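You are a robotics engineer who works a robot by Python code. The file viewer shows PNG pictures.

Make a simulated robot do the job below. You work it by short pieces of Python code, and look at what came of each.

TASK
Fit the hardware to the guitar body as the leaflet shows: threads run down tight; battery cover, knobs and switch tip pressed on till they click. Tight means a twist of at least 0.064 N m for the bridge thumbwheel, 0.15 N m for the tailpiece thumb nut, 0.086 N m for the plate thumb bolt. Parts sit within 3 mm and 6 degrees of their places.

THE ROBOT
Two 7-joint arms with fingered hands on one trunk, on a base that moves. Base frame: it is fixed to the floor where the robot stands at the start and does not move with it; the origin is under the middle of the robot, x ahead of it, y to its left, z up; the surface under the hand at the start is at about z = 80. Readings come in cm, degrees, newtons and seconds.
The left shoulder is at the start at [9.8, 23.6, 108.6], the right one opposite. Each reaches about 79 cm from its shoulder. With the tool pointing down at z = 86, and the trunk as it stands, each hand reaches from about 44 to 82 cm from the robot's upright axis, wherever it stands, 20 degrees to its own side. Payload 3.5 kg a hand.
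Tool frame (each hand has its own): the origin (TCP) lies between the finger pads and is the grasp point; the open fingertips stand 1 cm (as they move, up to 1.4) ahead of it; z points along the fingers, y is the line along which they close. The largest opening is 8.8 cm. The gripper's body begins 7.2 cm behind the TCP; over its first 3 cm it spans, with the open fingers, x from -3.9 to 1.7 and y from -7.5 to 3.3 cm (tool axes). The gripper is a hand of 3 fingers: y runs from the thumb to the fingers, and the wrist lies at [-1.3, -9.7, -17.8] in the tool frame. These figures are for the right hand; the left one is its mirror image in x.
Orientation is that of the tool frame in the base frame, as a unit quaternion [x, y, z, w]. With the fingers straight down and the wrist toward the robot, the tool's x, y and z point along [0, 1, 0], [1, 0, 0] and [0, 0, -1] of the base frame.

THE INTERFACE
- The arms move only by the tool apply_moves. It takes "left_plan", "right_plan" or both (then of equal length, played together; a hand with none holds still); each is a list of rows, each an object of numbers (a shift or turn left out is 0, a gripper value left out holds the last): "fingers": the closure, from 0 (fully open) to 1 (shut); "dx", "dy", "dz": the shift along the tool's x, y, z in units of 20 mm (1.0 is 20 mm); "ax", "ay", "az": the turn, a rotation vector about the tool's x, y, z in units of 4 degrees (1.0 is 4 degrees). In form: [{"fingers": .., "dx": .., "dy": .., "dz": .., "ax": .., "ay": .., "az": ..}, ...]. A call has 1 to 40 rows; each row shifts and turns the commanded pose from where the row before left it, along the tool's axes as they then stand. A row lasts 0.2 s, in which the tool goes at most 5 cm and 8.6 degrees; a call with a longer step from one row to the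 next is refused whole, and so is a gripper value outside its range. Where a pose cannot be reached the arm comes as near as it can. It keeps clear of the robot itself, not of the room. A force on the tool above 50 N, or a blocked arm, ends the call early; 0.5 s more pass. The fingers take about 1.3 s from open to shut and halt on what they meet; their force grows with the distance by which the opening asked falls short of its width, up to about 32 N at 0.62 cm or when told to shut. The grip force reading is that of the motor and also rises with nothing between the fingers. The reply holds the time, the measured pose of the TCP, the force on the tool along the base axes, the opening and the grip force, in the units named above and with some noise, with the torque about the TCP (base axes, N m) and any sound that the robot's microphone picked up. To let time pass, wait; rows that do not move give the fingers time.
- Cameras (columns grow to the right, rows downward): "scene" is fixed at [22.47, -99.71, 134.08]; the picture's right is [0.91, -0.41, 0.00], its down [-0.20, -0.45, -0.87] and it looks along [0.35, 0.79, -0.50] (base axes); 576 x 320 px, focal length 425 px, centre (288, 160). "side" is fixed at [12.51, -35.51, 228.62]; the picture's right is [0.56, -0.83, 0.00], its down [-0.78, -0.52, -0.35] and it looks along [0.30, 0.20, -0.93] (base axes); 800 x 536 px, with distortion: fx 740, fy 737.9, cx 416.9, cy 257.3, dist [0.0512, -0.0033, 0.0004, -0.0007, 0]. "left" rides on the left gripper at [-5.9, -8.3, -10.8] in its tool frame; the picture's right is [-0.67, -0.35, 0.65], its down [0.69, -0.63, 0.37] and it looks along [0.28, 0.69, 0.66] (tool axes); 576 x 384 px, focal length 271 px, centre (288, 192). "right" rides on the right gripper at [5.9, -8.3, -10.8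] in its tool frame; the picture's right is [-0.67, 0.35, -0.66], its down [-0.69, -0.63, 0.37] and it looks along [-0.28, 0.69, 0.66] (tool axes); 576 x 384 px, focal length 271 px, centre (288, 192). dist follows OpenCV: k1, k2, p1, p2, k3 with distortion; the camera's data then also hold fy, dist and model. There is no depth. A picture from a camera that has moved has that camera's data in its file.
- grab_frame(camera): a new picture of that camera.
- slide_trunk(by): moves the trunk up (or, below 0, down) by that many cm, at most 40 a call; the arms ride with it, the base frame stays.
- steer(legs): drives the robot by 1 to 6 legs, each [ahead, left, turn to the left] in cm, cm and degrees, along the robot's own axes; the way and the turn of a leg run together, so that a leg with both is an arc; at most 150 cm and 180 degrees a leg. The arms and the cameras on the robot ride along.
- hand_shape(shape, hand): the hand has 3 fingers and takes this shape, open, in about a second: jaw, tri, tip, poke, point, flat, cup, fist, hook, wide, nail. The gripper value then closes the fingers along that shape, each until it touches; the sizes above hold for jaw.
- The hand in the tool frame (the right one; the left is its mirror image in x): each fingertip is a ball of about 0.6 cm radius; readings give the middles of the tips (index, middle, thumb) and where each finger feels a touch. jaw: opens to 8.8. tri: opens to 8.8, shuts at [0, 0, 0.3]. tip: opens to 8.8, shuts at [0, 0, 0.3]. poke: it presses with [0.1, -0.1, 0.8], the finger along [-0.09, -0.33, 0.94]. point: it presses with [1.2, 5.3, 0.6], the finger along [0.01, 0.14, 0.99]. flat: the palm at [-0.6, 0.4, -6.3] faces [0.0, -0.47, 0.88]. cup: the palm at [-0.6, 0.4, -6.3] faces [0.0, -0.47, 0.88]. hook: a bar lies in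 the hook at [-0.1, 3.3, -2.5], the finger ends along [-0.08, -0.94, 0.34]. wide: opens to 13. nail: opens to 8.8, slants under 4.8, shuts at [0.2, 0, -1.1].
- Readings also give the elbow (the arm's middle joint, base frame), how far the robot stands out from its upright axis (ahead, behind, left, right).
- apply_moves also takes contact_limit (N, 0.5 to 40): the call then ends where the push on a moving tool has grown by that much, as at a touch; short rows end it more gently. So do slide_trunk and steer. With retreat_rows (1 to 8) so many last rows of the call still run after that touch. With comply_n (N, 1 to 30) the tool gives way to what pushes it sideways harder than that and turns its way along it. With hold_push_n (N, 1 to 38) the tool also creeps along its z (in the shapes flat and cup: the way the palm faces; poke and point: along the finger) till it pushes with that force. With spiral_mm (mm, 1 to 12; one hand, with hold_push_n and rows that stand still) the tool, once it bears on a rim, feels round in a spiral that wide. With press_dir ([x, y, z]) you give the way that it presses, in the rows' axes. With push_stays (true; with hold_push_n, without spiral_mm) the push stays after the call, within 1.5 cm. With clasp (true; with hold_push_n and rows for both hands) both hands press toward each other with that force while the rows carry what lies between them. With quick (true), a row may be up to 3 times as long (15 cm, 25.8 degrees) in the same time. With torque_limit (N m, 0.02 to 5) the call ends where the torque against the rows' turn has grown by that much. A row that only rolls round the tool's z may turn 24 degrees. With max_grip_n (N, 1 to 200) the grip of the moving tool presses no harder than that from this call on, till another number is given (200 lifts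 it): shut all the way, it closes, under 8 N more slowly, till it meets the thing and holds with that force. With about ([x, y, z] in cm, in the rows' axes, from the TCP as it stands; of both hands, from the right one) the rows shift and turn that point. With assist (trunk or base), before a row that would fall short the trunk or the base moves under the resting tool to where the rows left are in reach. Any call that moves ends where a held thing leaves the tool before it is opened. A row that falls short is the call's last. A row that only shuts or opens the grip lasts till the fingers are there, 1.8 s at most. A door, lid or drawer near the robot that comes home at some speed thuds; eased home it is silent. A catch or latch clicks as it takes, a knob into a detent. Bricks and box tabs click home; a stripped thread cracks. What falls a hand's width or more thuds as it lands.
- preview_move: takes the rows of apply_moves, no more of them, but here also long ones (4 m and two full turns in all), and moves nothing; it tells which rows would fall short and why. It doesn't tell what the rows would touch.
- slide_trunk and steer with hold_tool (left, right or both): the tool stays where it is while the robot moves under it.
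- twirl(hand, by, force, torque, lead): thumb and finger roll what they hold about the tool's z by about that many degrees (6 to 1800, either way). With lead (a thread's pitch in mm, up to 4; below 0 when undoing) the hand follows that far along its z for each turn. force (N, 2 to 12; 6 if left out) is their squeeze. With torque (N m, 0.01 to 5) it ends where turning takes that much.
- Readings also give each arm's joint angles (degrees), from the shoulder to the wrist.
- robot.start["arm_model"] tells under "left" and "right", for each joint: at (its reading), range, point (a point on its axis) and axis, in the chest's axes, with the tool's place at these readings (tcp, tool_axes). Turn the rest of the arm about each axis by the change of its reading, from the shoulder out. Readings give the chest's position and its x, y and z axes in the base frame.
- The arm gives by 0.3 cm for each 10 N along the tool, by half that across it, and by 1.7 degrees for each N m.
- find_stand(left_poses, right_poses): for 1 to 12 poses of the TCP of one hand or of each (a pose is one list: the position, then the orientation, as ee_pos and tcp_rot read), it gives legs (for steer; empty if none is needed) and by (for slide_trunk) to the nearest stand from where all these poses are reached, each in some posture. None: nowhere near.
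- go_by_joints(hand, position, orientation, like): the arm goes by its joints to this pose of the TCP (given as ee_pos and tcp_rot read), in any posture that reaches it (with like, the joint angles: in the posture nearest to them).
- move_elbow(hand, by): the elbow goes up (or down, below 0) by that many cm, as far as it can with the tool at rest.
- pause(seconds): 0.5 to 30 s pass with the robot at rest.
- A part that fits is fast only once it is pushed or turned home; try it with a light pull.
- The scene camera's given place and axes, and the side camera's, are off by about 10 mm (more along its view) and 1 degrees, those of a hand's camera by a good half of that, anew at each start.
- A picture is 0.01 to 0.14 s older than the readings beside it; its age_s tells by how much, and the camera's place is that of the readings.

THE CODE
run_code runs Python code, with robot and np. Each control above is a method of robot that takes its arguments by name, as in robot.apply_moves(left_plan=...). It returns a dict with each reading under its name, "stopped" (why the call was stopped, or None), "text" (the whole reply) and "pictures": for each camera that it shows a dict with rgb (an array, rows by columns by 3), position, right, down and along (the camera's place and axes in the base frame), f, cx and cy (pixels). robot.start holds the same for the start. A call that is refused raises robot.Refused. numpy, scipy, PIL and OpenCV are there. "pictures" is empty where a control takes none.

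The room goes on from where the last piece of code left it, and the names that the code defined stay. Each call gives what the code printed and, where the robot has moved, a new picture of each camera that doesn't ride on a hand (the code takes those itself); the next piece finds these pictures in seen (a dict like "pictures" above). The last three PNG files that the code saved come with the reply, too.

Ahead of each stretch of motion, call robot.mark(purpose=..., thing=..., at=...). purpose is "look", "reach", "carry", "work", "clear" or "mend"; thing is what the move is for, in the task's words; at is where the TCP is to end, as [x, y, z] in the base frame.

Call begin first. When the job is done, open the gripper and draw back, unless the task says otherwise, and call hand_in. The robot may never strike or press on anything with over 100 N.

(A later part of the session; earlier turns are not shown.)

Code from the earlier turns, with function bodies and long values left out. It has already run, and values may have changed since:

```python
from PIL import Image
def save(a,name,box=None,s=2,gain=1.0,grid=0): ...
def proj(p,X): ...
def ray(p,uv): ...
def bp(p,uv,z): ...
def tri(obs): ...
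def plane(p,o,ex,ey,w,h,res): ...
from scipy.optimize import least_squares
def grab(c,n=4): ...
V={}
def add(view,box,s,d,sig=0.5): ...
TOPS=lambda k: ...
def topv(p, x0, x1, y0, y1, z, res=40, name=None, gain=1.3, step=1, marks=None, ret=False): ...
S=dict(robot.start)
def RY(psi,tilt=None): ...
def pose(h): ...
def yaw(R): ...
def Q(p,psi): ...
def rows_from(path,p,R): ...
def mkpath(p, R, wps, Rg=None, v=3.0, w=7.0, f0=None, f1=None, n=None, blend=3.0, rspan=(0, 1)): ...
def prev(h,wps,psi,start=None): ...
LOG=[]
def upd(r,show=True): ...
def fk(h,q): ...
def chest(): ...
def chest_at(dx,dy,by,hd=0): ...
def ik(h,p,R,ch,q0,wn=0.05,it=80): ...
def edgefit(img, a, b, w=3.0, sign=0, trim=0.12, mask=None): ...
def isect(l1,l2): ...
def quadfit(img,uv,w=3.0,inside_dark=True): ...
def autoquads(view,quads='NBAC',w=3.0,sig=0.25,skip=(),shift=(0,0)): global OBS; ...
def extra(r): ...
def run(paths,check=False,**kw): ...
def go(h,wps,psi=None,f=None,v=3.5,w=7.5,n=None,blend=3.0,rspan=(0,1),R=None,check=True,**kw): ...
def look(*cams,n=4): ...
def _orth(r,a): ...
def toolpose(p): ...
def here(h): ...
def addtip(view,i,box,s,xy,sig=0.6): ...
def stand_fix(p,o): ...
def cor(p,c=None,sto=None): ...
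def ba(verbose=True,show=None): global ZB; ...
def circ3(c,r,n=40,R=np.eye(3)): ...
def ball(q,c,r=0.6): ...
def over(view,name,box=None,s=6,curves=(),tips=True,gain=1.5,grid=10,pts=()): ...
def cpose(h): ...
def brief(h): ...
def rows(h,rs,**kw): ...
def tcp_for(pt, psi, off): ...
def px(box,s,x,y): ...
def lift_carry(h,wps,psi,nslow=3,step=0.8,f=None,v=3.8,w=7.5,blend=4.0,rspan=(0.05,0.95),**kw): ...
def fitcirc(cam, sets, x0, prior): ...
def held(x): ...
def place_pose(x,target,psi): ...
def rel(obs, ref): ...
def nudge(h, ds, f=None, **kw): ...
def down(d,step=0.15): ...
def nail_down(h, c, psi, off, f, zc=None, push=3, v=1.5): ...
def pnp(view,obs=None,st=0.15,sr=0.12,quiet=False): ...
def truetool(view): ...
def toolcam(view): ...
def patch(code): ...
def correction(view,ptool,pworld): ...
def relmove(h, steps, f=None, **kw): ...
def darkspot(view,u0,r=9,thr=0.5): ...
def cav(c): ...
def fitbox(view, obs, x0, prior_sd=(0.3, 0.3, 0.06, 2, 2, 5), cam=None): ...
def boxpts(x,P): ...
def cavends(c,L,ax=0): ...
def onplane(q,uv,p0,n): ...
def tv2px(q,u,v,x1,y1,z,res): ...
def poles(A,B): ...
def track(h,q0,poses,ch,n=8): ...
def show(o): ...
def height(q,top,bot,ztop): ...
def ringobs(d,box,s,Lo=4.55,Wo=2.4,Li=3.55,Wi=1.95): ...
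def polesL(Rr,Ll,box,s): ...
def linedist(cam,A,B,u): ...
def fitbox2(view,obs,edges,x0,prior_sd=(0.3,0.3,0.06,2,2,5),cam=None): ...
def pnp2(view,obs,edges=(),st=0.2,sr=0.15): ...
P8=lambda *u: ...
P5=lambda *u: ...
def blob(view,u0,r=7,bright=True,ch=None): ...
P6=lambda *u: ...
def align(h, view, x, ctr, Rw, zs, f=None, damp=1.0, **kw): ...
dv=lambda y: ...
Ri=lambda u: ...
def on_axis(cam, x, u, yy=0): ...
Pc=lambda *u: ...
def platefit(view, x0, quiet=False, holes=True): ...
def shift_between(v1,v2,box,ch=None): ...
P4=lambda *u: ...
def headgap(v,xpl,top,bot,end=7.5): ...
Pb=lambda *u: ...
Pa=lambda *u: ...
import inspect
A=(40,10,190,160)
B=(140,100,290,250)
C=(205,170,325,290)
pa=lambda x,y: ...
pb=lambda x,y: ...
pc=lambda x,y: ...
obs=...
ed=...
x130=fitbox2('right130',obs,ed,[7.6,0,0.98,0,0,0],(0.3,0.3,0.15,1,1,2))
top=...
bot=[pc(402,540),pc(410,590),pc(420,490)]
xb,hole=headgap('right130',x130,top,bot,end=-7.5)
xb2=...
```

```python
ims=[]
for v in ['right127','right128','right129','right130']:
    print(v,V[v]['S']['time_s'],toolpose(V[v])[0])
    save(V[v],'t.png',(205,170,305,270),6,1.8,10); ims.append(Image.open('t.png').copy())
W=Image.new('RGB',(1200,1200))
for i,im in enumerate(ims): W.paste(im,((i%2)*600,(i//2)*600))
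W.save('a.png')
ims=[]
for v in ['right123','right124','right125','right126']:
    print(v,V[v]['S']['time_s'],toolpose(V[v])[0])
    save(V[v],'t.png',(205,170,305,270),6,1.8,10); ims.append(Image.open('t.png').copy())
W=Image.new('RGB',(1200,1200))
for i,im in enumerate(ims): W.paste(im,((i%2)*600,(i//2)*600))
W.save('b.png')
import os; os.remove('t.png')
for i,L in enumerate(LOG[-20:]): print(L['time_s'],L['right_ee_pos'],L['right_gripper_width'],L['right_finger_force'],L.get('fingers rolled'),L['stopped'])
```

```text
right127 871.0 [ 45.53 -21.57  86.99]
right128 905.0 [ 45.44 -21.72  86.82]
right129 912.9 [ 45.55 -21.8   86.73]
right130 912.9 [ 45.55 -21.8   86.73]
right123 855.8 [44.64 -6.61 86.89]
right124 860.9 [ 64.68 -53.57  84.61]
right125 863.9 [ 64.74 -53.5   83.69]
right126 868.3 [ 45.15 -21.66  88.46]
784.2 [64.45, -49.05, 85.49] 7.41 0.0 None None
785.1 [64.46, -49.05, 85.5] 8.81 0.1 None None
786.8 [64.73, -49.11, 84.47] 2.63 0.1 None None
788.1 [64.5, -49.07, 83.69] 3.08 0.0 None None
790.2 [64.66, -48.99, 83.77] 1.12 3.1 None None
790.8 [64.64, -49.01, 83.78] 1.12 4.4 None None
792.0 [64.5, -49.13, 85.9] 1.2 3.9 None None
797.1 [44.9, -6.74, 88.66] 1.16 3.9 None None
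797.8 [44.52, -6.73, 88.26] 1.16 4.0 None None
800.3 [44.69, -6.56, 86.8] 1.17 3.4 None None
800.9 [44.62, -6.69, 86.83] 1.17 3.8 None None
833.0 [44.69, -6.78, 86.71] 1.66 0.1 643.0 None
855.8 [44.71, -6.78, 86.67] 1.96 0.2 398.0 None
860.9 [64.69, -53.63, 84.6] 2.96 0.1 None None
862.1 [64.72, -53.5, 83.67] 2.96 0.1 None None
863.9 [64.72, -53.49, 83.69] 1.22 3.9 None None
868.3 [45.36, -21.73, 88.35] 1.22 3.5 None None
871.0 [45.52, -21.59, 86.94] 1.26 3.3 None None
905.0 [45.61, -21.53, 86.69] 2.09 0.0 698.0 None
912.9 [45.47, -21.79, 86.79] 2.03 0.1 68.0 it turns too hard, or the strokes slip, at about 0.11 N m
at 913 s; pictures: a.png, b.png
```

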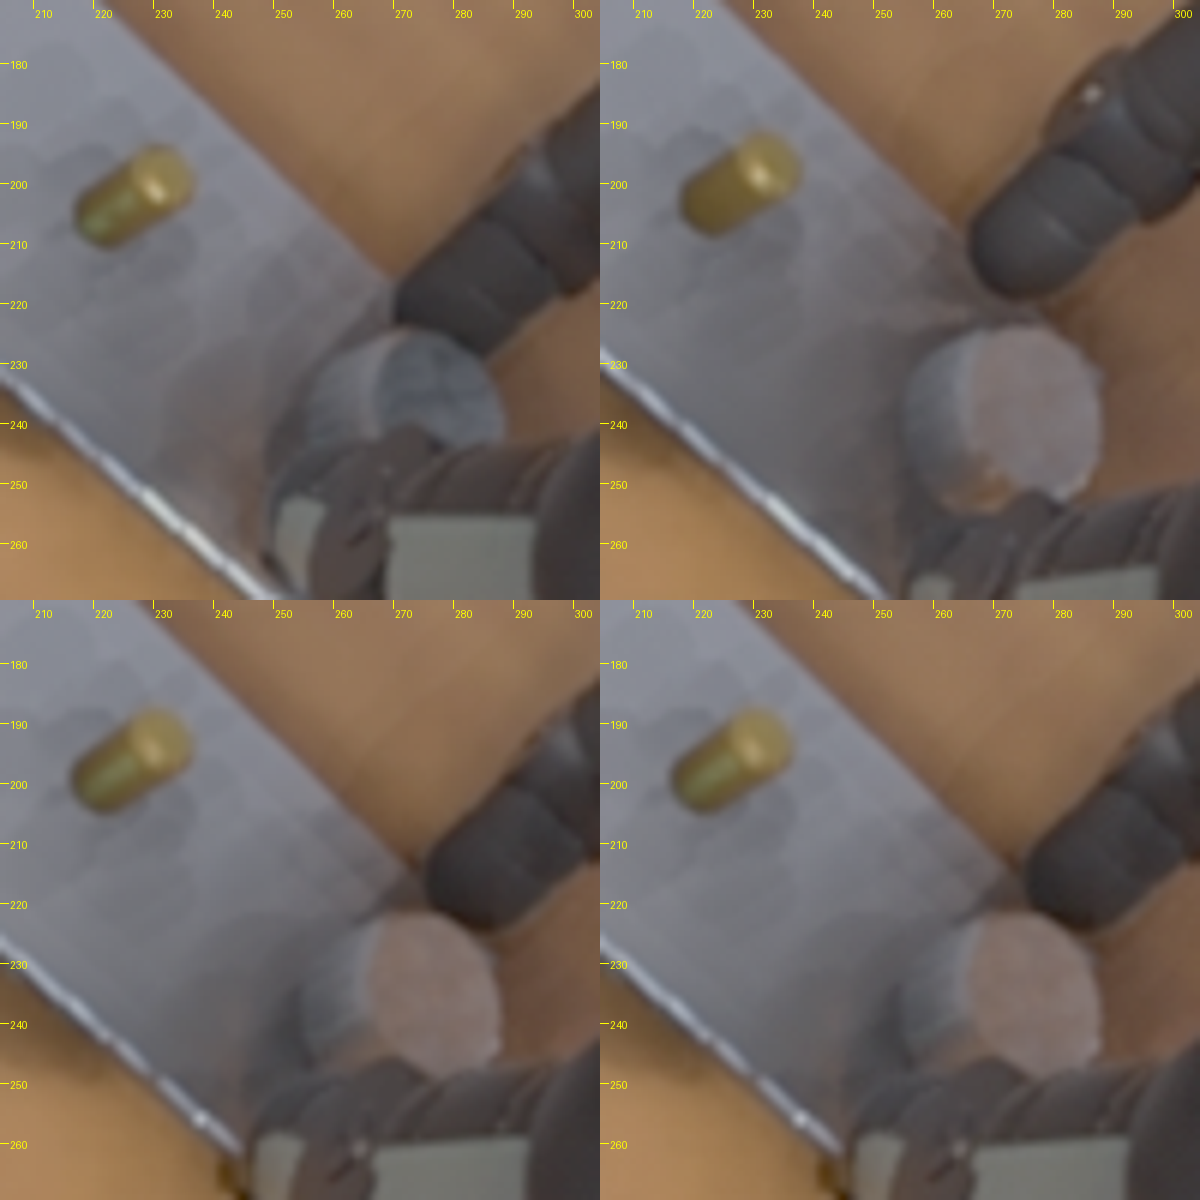

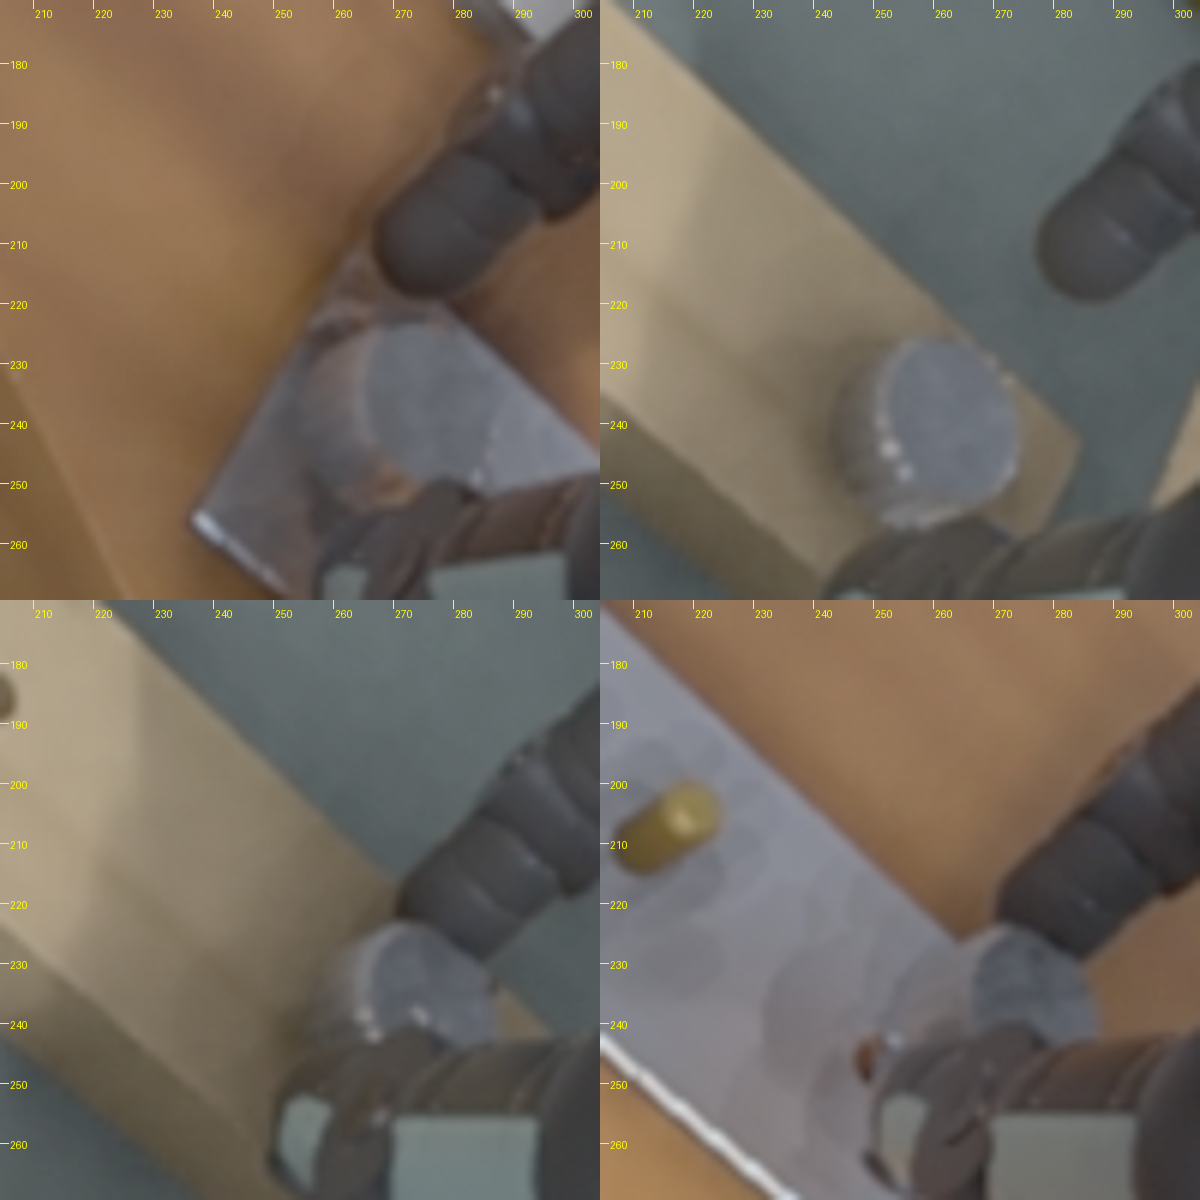

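```python
cam=toolcam('right130')
feat={'lever':(4.2,0,-0.7),'s1':(-0.2,0,-0.5),'s2':(-4.4,0,-0.5)}
P0=np.array(boxpts(x130,list(feat.values()))); U0=proj(cam,P0); print(U0)
import cv2
def tm(v1,v2,c,r=14,sr=14):
    a=V[v1]['rgb'].astype(np.float32); b=V[v2]['rgb'].astype(np.float32); c=np.round(c).astype(int)
    up=lambda im:cv2.resize(im,None,fx=8,fy=8,interpolation=cv2.INTER_CUBIC)
    T=up(a[c[1]-r:c[1]+r,c[0]-r:c[0]+r]); y0=max(0,c[1]-r-sr); x0=max(0,c[0]-r-sr); I=up(b[y0:c[1]+r+sr,x0:c[0]+r+sr])
    M=cv2.matchTemplate(I,T,cv2.TM_CCOEFF_NORMED); _,mx,_,loc=cv2.minMaxLoc(M)
    return np.array([x0+loc[0]/8-(c[0]-r),y0+loc[1]/8-(c[1]-r)]),mx
nutP=None
for v in['right127','right128','right129']:
    D=[tm('right130',v,u,r=18 if i==0 else 13) for i,u in enumerate(U0)]
    U=U0+np.array([d[0] for d in D])
    s=least_squares(lambda t:(proj(cam,P0+t)-U).ravel(),[0,0,0]); print(v,D,'shift of plate in tool',s.x,'res',s.fun.round(2))
    hp=np.array([0.0,0.0,0.08]); print('  head if fixed moves',proj(cam,[hp+s.x])-proj(cam,[hp]),' per mm higher',proj(cam,[hp+[0,0,-0.1]])-proj(cam,[hp]))
```

```text
[[ 68.47  43.2 ]
 [157.03 130.96]
 [226.16 196.16]]
right127 [(array([ 3.  , 11.75]), 0.9686503410339355), (array([1.5 , 8.12]), 0.9779662489891052), (array([0.38, 6.  ]), 0.9811586737632751)] shift of plate in tool [-0.25 -0.05  0.31] res [ 0.45 -0.46 -0.16  0.17 -0.38  0.39]
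  head if fixed moves [[-0.85  5.42]]  per mm higher [[ 1.24 -0.51]]
right128 [(array([2.12, 6.38]), 0.9798006415367126), (array([1.75, 4.88]), 0.9829497337341309), (array([1.38, 3.88]), 0.9688056707382202)] shift of plate in tool [-0.19 -0.07  0.09] res [ 0.28 -0.26 -0.11  0.05 -0.23  0.27]
  head if fixed moves [[0.86 3.76]]  per mm higher [[ 1.24 -0.51]]
right129 [(array([0., 0.]), 0.999416172504425), (array([0., 0.]), 0.9995327591896057), (array([0., 0.]), 0.9995511174201965)] shift of plate in tool [0. 0. 0.] res [0. 0. 0. 0. 0. 0.]
  head if fixed moves [[0. 0.]]  per mm higher [[ 1.24 -0.51]]
at 913 s; pictures: none, as the robot has not moved
```

```python
robot.mark(purpose='reach',thing='plate thumb bolt',at=[45.5,-21.7,86.8])
rows('right',[dict(dz=-0.2),dict(dz=-0.25)])
upd(robot.hand_shape(shape='tri',hand='right'))
r=rows('right',[dict(fingers=0.72,az=-a) for a in[0.5,1.2,1.8,1.9,1.9,1.8,1.2,0.5]],about=[0,0,0])
print(S['text'].split('right joints allow')[-1][:80])
v=look('right'); save(V[v],'a.png',None,2,1.4,50); save(V[v],'b.png',(205,170,325,290),8,1.6,10)
```

```text
right t=913.7 pos [ 45.37 -21.78  87.67] (read [45.47, -21.72, 87.58] ) yaw 3.2 tilt [ 0.3 -0.2] F [0.9, -0.3, -0.5] T [0.0, 0.0, 0.03] w 2.15 grip 0.1 tips [[-0.02, 1.72, 0.25], [-0.65, -0.31, -4.0], [0.01, -1.71, 0.3]] q [129, 64, -93, 136, 95, -92, 129] el [34.0, -51.0, 114.0]
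  >> right joints allow a turn about the tool's z of: [90.0, -140.0]
right t=916.7 pos [ 45.55 -21.81  87.6 ] (read [45.55, -21.85, 87.62] ) yaw 46.5 tilt [ 0.2 -0.3] F [-0.3, 0.4, -0.5] T [-0.02, -0.02, -0.01] w 2.53 grip 0.1 tips [[0.65, 1.8, 0.24], [-0.6, 1.8, 0.38], [0.01, -1.94, 0.19]] q [114, 76, -82, 133, 95, -62, 61] el [32.0, -57.0, 109.0]
  >> right joints allow a turn about the tool's z of: [130.0, -90.0]
 a turn about the tool's z of: [130.0, -90.0]
trunk travel left (down, up): [-9.
views ['right131']
at 917 s; pictures: scene, side, a.png, b.png
```

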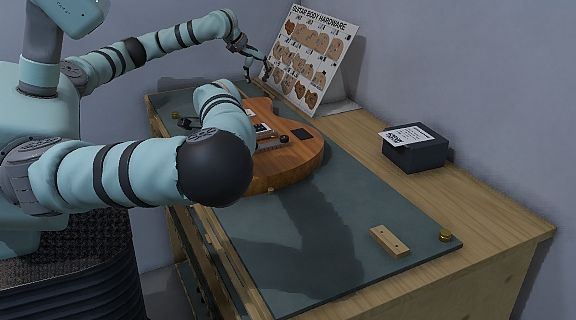

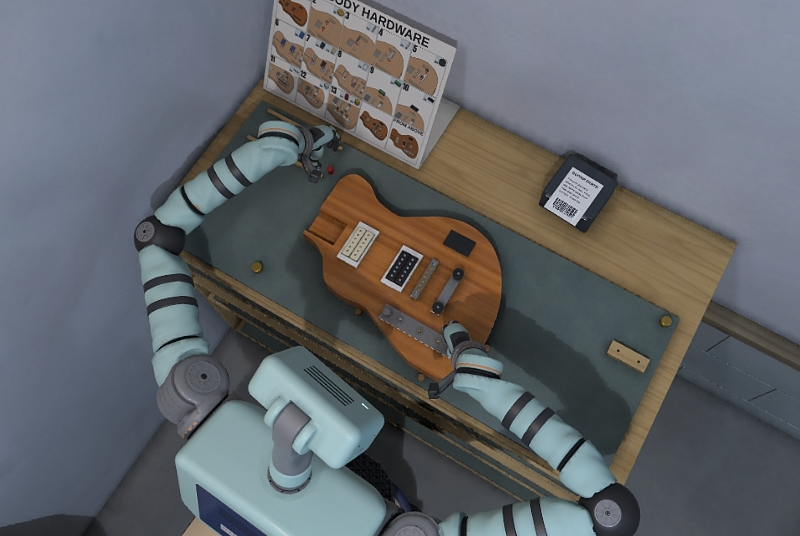

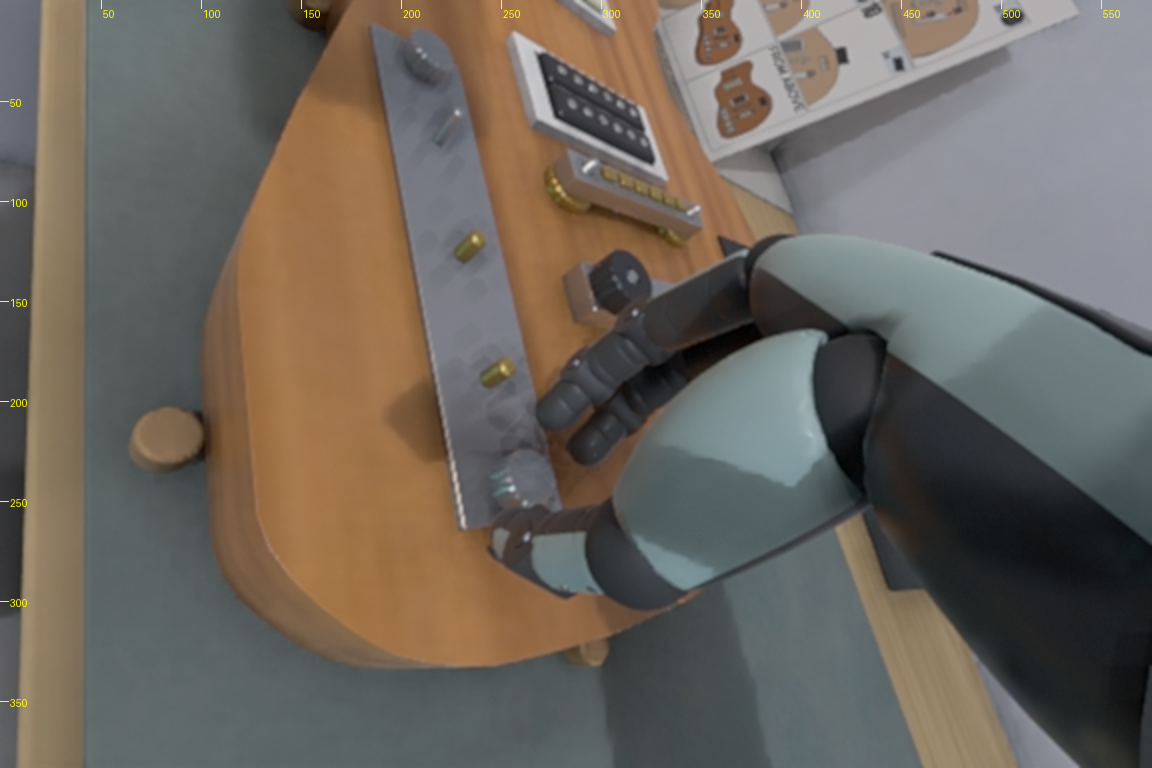

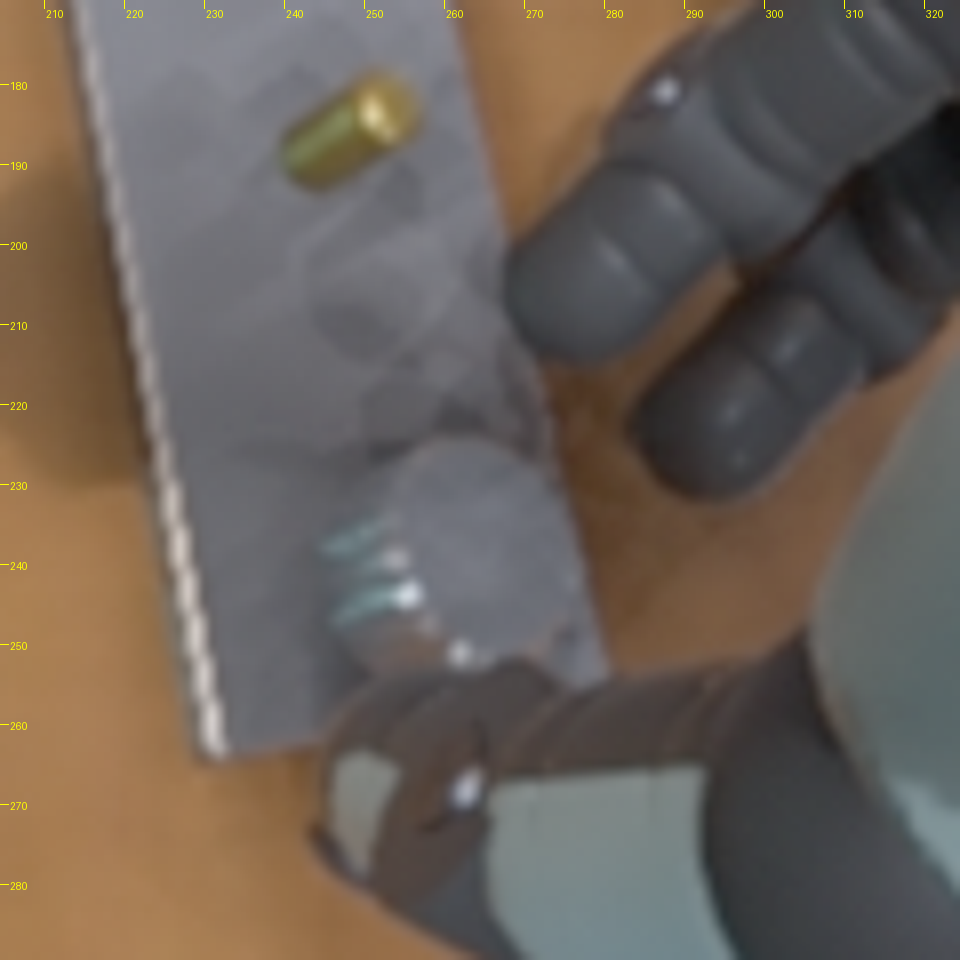

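```python
save(V['right131'],'a.png',(175,0,265,90),10,1.6,10)
save(V['right131'],'b.png',(205,100,295,200),10,1.6,10)
```

```text
at 917 s; pictures: a.png, b.png
```

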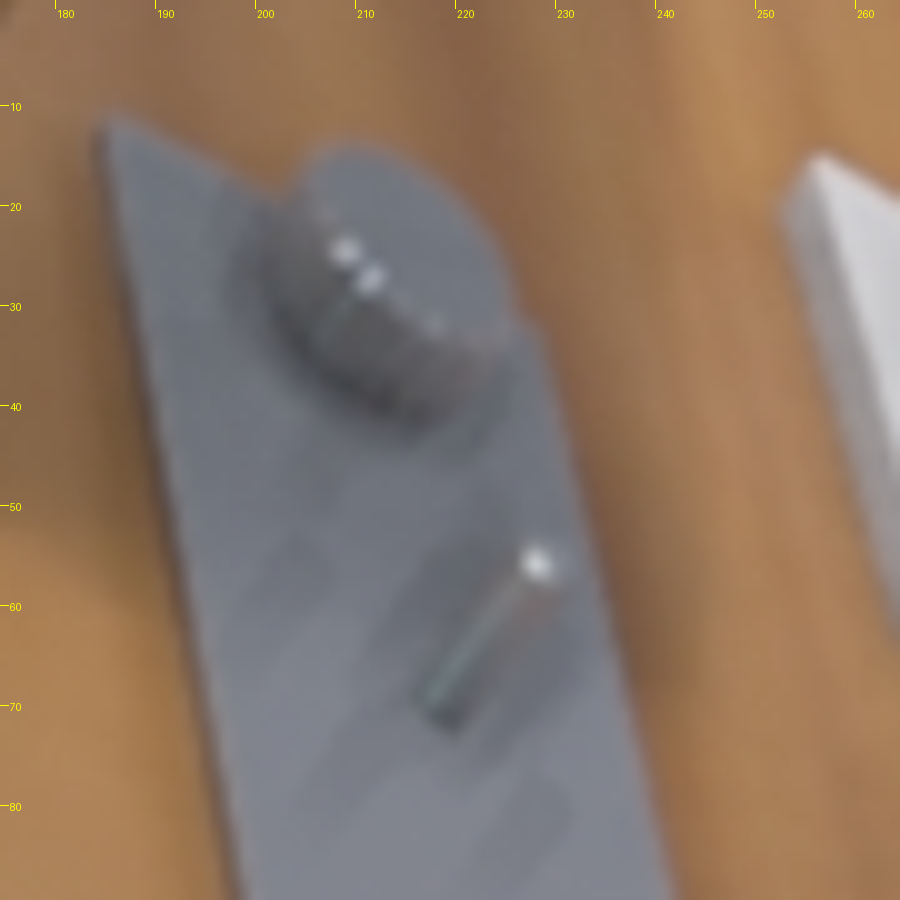

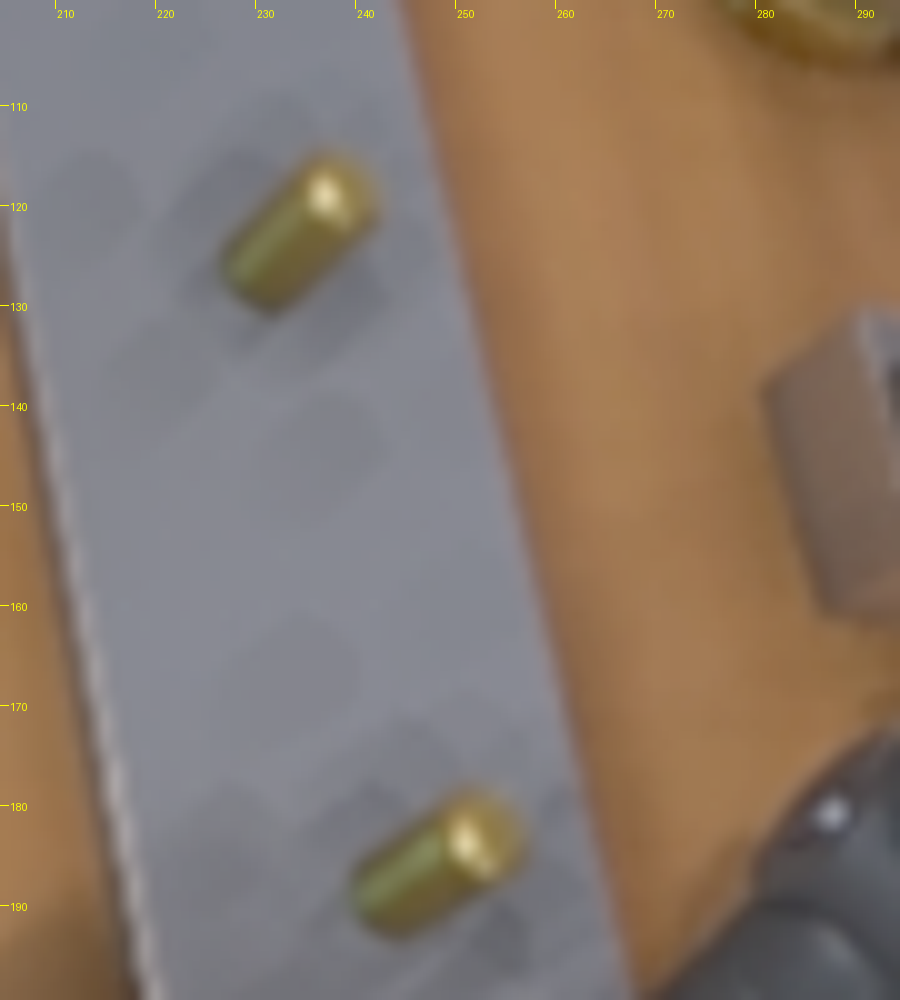

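```python
A=(175,0,265,90);B=(205,100,295,200);C=(205,170,325,290)
pa=lambda x,y:px(A,10,x,y); pb=lambda x,y:px(B,10,x,y); pc=lambda x,y:px(C,8,x,y)
obs=[((8.5,-1.7,0),pa(108,110)),((8.5,1.7,0),pa(538,322)),((-8.5,-1.7,0),pc(218,757)),((4.2,0,0),pa(445,705)),((-0.2,0,0),pb(266,273)),((-4.4,0,0),pb(395,895))]
ed=[((-8,1.7,0),(8,1.7,0),u) for u in [pa(678,890),pb(420,100),pb(520,520),pb(622,940),pc(605,660)]]+[((-8,-1.7,0),(8,-1.7,0),u) for u in [pa(248,880),pb(65,520),pb(140,920),pc(175,520)]]
x131=fitbox2('right131',obs,ed,[5.5,5.2,1.85,0,0,43.4],(0.3,0.3,0.15,0.7,0.7,2))
top=[pc(393,557),pc(408,595),pc(428,625),pc(460,654),pc(390,500),pc(415,452),pc(460,435),pc(515,450),pc(555,490),pc(575,580),pc(555,630)]
xb,hole=headgap('right131',x131,top,[pc(322,550),pc(335,620),pc(365,668)],end=-7.5)
topL=[pa(345,250),pa(370,278),pa(435,323),pa(500,335),pa(505,265),pa(470,205),pa(410,155),pa(350,140),pa(305,160),pa(320,212)]
holeL=boxpts(x131,[(7.5,0,0)])[0]
xbL=fitcirc(toolcam('right131'),[(topL,0.8,0)],np.r_[holeL-[0,0,0.8],0,0],lambda x:np.r_[(x[0]-holeL[0])/0.03,(x[1]-holeL[1])/0.03,x[3]/0.5,x[4]/0.5]); print(holeL,holeL[2]-xbL[2])
cam=toolcam('right131')
for nm,xx_,u in[('s1',-0.2,pb(335,195)),('s2',-4.4,pb(480,835)),('lev',4.2,pa(542,560))]:
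    s=least_squares(lambda h:(proj(cam,boxpts(x131,[(xx_,0,-h[0])]))[0]-u),[1.0]); print(nm,s.x,s.fun)
```

```text
fit [ 5.64  5.29  1.83 -0.02  0.48 43.42] sd [0.01 0.04 0.05 0.45 0.25 0.2 ] res [-0.2 -0.5  0.5  0.3  0.  -0.2 -0.4  0.4 -0.5  0.2 -0.3  0.  -0.2  0.5  0.3  0.   0.3  0.1  0.1 -0.  -0. ]
[0.12 0.13 0.99 0.44 0.18] [0.02 0.02 0.04 0.45 0.47] rms 1.03
right131 hole [0.19 0.13 1.89] head top over plate 0.90
[11.1  10.44  0.94  0.03 -0.09] [0.01 0.03 0.02 0.35 0.44] rms 0.9
[11.09 10.44  1.78] 0.8337888609691523
s1 [0.9] [0.33 0.33]
s2 [0.91] [0.08 0.12]
lev [1.4] [0.69 0.52]
at 917 s; pictures: none, as the robot has not moved
```

```python
robot.mark(purpose='reach',thing='plate thumb bolt',at=[45.6,-21.6,86.75])
rows('right',[dict(dx=0.04,dy=0.05,dz=0.1),dict(dx=0.03,dy=0.04,dz=0.15),dict(dz=0.12),dict(dz=0.06)],contact_limit=4)
v=look('right')
r=rows('right',[dict(fingers=1.0),{},{}],max_grip_n=20)
print(S.get('right_touch'))
v2=look('right')
W=Image.new('RGB',(1440,720))
for i,k in enumerate([v,v2]):
    save(V[k],'a.png',(205,170,325,290),6,1.6,10); W.paste(Image.open('a.png'),(720*i,0))
W.save('a.png')
```

```text
right t=918.0 pos [ 45.58 -21.56  86.71] (read [45.49, -21.62, 86.71] ) yaw 46.4 tilt [ 0.1 -0.4] F [-0.9, 0.6, 1.9] T [0.07, -0.06, 0.0] w 2.55 grip 0.1 tips [[0.65, 1.8, 0.24], [-0.65, 1.66, 0.32], [0.01, -1.94, 0.19]] q [112, 75, -83, 132, 91, -60, 62] el [32.0, -57.0, 109.0]
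  >> right_touch: [-, [-0.51, 1.59, 1.03], -]
  >> right joints allow a turn about the tool's z of: [130.0, -100.0]
views ['right132']
right t=919.5 pos [ 45.46 -21.69  86.76] (read [45.39, -21.61, 86.52] ) yaw 46.4 tilt [ 0.1 -0.3] F [-3.4, -2.4, 0.0] T [-0.02, 0.02, 0.04] w 1.0 grip 19.7 tips [[0.65, 0.8, 0.23], [-0.79, 1.12, 0.21], [-0.36, -1.12, 0.16]] q [113, 75, -83, 132, 91, -60, 62] el [32.0, -57.0, 109.0]
  >> left_mean force: [0.11, 0.02, 0.25]
  >> right_mean force: [-0.72, -0.77, 1.43]
  >> right_touch: [[0.51, 0.58, 0.28], [-0.49, 0.74, 0.21], [-0.15, -1.0, 0.52]]
  >> right joints allow a turn about the tool's z of: [130.0, -100.0]
[[0.51, 0.58, 0.28], [-0.49, 0.74, 0.21], [-0.15, -1.0, 0.52]]
views ['right133']
at 920 s; pictures: scene, side, a.png
```

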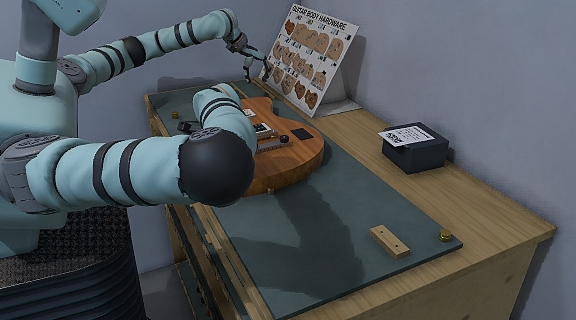

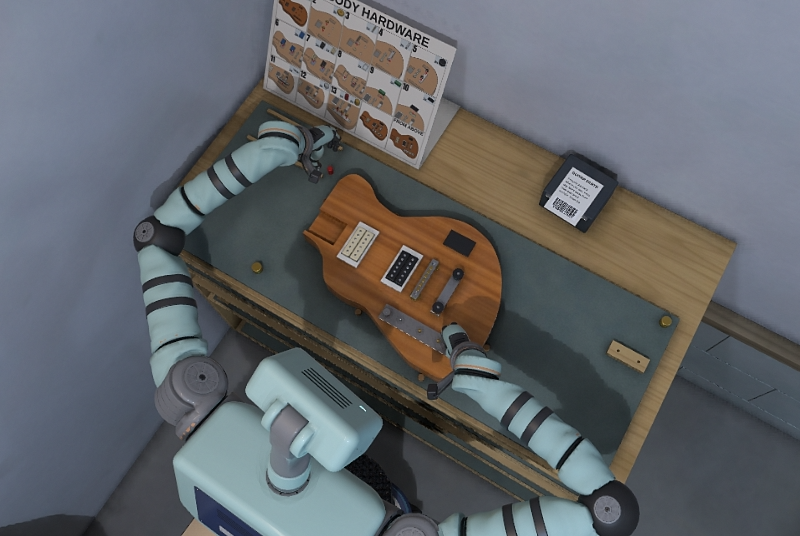

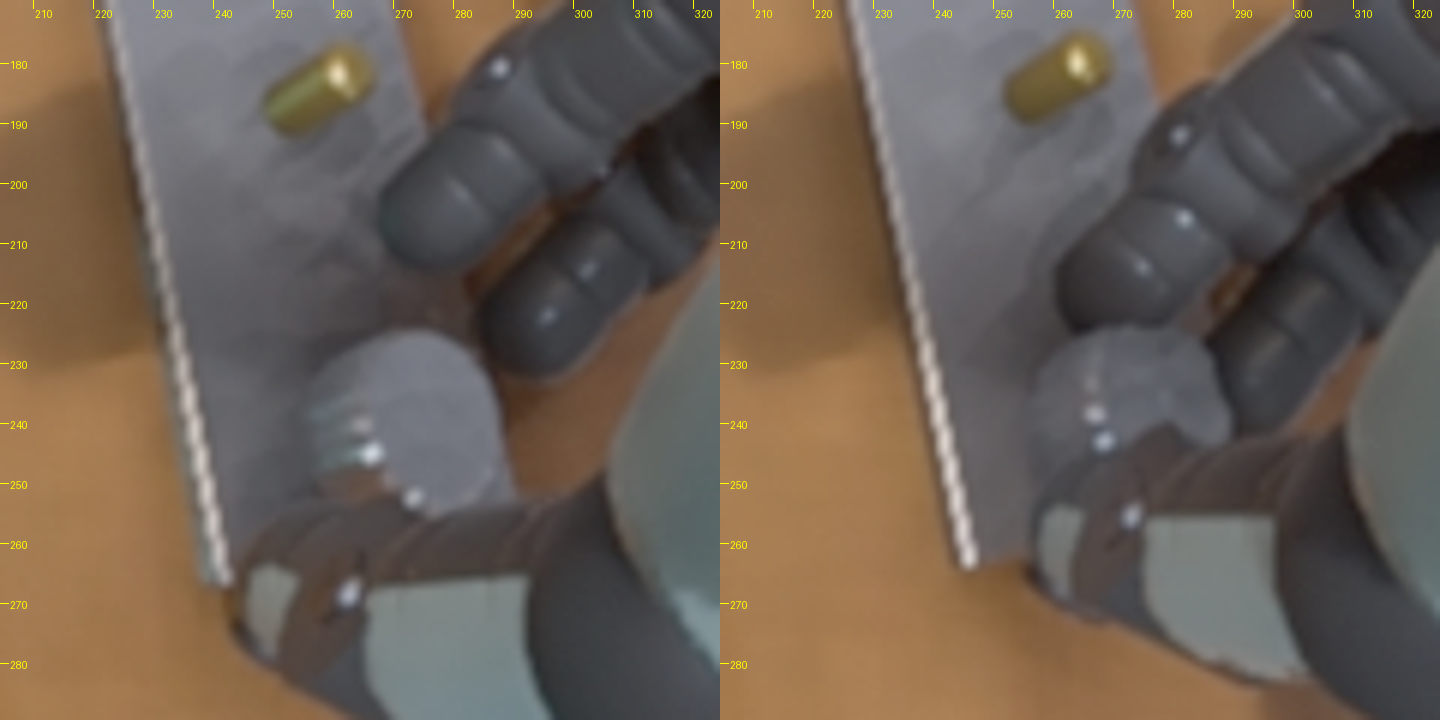

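```python
robot.mark(purpose='work',thing='plate thumb bolt',at=[45.5,-21.65,86.72])
r=rows('right',[dict(az=0.75) for i in range(31)],torque_limit=0.11,about=[-0.08,-0.1,0])
print(r['stopped'])
v=look('right'); save(V[v],'a.png',(165,130,365,330),4,1.6,10)
```

```text
right t=921.5 pos [ 45.47 -21.81  86.6 ] (read [45.35, -21.84, 86.66] ) yaw 30.7 tilt [-0.1 -0.3] F [-0.9, -3.7, 2.1] T [0.06, -0.02, 0.04] w 0.82 grip 19.7 tips [[0.8, 0.88, 0.26], [-0.79, 1.12, 0.21], [-0.21, -0.93, 0.13]] q [116, 72, -85, 136, 87, -72, 88] el [33.0, -56.0, 110.0]
  >> right_touch: [[0.46, 0.72, 0.44], [-0.44, 0.71, 0.56], [-0.04, -0.67, 0.23]]
  >> right joints allow a turn about the tool's z of: [110.0, -110.0]
  >> stopped in row 6 (right hand): the torque grew by the amount asked; the commanded pose is now the measured one
stopped in row 6 (right hand): the torque grew by the amount asked; the commanded pose is now the measured one
views ['right134']
at 922 s; pictures: scene, side, a.png
```

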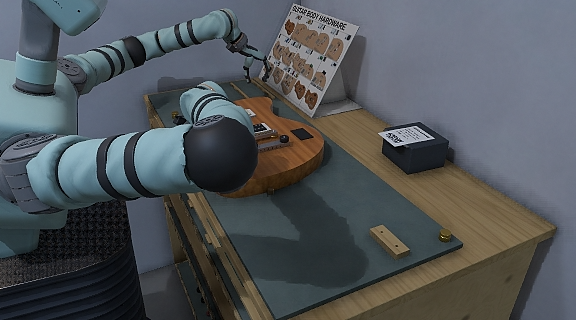

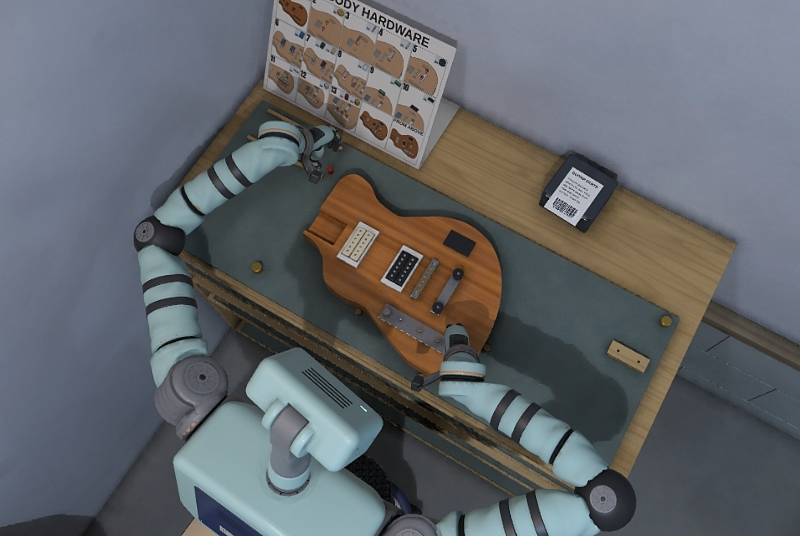

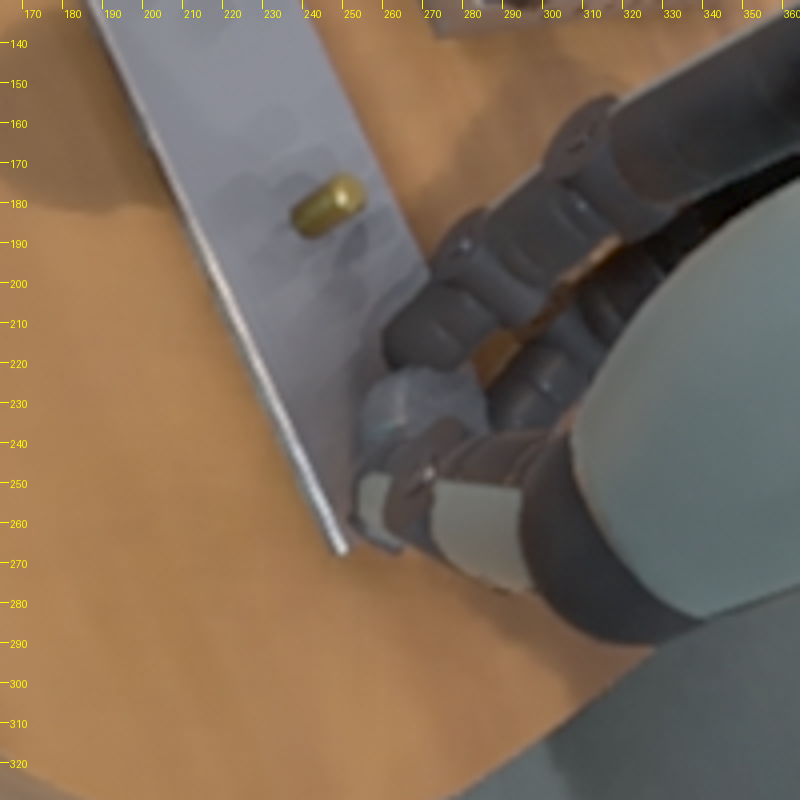

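```python
save(V['right134'],'a.png',(110,0,290,180),5,1.6,10)
save(V['right134'],'b.png',(205,160,325,280),8,1.6,10)
```

```text
at 922 s; pictures: a.png, b.png
```

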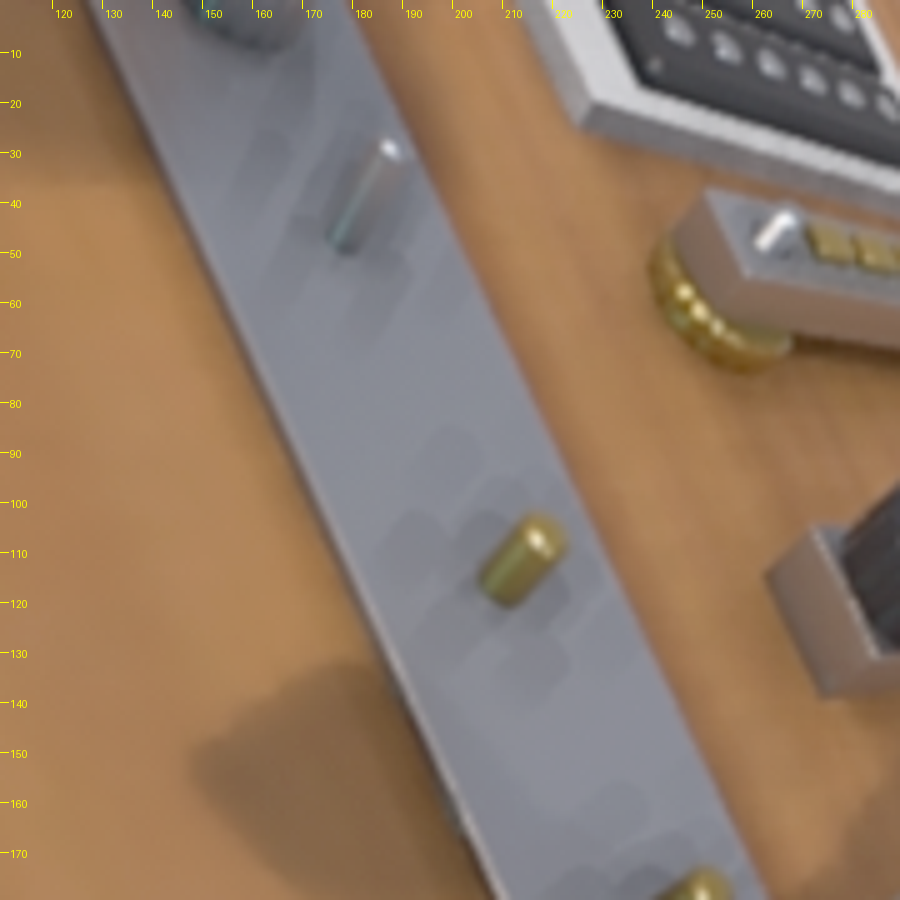

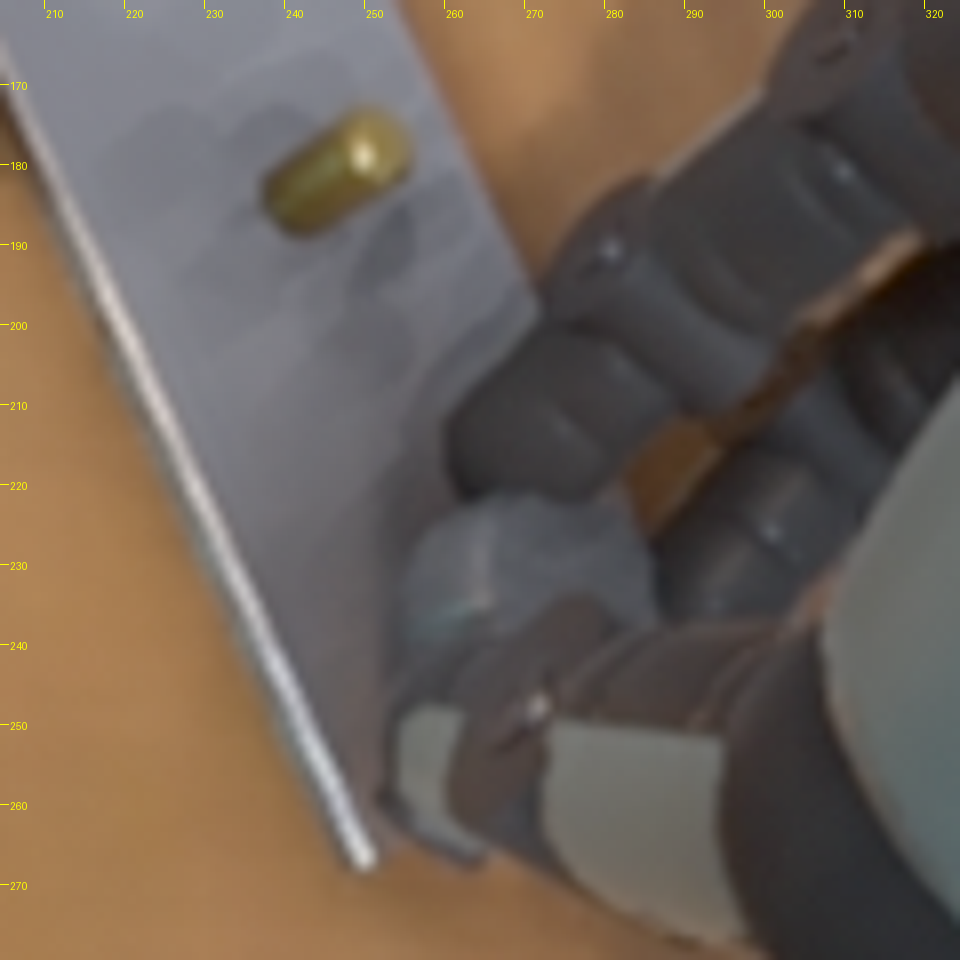

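```python
A=(110,0,290,180);B=(205,160,325,280)
pa=lambda x,y:px(A,5,x,y); pb=lambda x,y:px(B,8,x,y)
obs=[((-8.5,-1.7,0),pb(368,868)),((4.2,0,0),pa(347,238)),((-0.2,0,0),pa(505,583)),((-4.4,0,0),pb(302,197)),((-0.2,0,-0.9),pa(541,538)),((-4.4,0,-0.9),pb(374,148))]
ed=[((-8,1.7,0),(8,1.7,0),u) for u in [pa(375,50),pa(530,380),pa(680,705),pb(440,100),pb(530,280)]]+[((-8,-1.7,0),(8,-1.7,0),u) for u in [pa(125,60),pa(260,370),pa(405,690),pb(115,300),pb(275,660)]]
x134=fitbox2('right134',obs,ed,[6.7,3.5,0.9,0,0,27.6],(0.3,0.3,0.15,0.5,0.5,2))
top=[pb(487,600),pb(478,550),pb(490,505),pb(530,493),pb(600,505),pb(635,545),pb(655,600)]
xb,hole=headgap('right134',x134,top,[pb(400,600),pb(415,545)],end=-7.5)
print(S['text'])
```

```text
fit [ 6.79  3.63  0.89 -0.32  0.34 27.51] sd [0.01 0.03 0.03 0.35 0.29 0.25] res [ 0.1  0.1 -0.5  0.2 -0.3  0.1 -0.6  0.3  0.4 -0.2 -0.1 -0.1 -0.2 -0.3  0.1  0.7  0.1 -0.2  0.8  0.8 -0.5 -0.1]
[0.03 0.13 0.18 0.73 0.56] [0.02 0.03 0.03 0.48 0.47] rms 1.97
right134 hole [0.14 0.16 0.94] head top over plate 0.76
time_s: 921.5
left_ee_pos: [65.41, 22.79, 89.54]
left_tcp_rot: [0.708, 0.706, -0.002, -0.002]
left_contact_force: [-0.2, -0.2, 0.5]
left_wrist_torque: [0.02, -0.03, -0.02]
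left_gripper_width: 3.84
left_finger_force: 0.1
left_shape: wide
left_fingertips: [[-0.51, 2.53, 0.27], [0.95, 2.47, 0.34], [0.02, -2.74, 0.3]]
left_joint angles: [77.0, 74.0, -36.3, 85.6, 94.5, -88.3, 53.1]
left_elbow: [30.0, 34.42, 99.33]
right_ee_pos: [45.35, -21.84, 86.66]
right_tcp_rot: [0.494, 0.87, -0.003, 0.001]
right_contact_force: [-0.9, -3.7, 2.1]
right_wrist_torque: [0.06, -0.02, 0.04]
right_gripper_width: 0.82
right_finger_force: 19.7
right_shape: tri
right_fingertips: [[0.8, 0.88, 0.26], [-0.79, 1.12, 0.21], [-0.21, -0.93, 0.13]]
right_touch: [[0.46, 0.72, 0.44], [-0.44, 0.71, 0.56], [-0.04, -0.67, 0.23]]
right_joint angles: [115.9, 72.2, -85.2, 135.6, 86.6, -71.6, 88.4]
right_elbow: [32.66, -55.73, 110.05]
right joints allow a turn about the tool's z of: [110.0, -110.0]
trunk travel left (down, up): [-9.7, 35.7]
robot x, y, heading: [-2.25, -13.35, -0.1]
stands out: [72.9, 26.0, 54.2, 49.5]
chest position: [5.34, -13.08, 100.48]
chest axes: [[0.9432, 0.0005, -0.3321], [-0.0005, 1.0, 0.0001], [0.3321, 0.0, 0.9432]]
stops so far: 1
stopped in row 6 (right hand): the torque grew by the amount asked; the commanded pose is now the measured one
at 922 s; pictures: none, as the robot has not moved
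```

```python
r=rows('right',[dict(az=0.45,dz=-0.025 if i<2 else 0,dx=0.02 if i<2 else 0,dy=0.02 if i<2 else 0) for i in range(38)],torque_limit=0.10,about=[0,0.05,0])
print(r['stopped'])
v=look('right'); save(V[v],'a.png',(165,130,365,330),4,1.6,10)
```

```text
right t=929.9 pos [ 45.47 -21.57  86.81] (read [45.58, -21.4, 86.74] ) yaw -37.7 tilt [-0.3 -0.4] F [1.4, -1.2, 0.4] T [-0.02, -0.01, 0.01] w 0.94 grip 14.0 tips [[0.66, 0.72, 0.28], [-0.71, 1.22, 0.21], [-0.12, -0.95, 0.22]] q [141, 47, -106, 125, 119, -105, 173] el [36.0, -42.0, 118.0]
  >> right_touch: [[0.43, 0.57, 0.28], [-0.54, 0.84, 0.29], [-0.11, -0.58, 0.19]]
  >> right joints allow a turn about the tool's z of: [40.0, -180.0]
None
views ['right135']
at 930 s; pictures: scene, side, a.png
```

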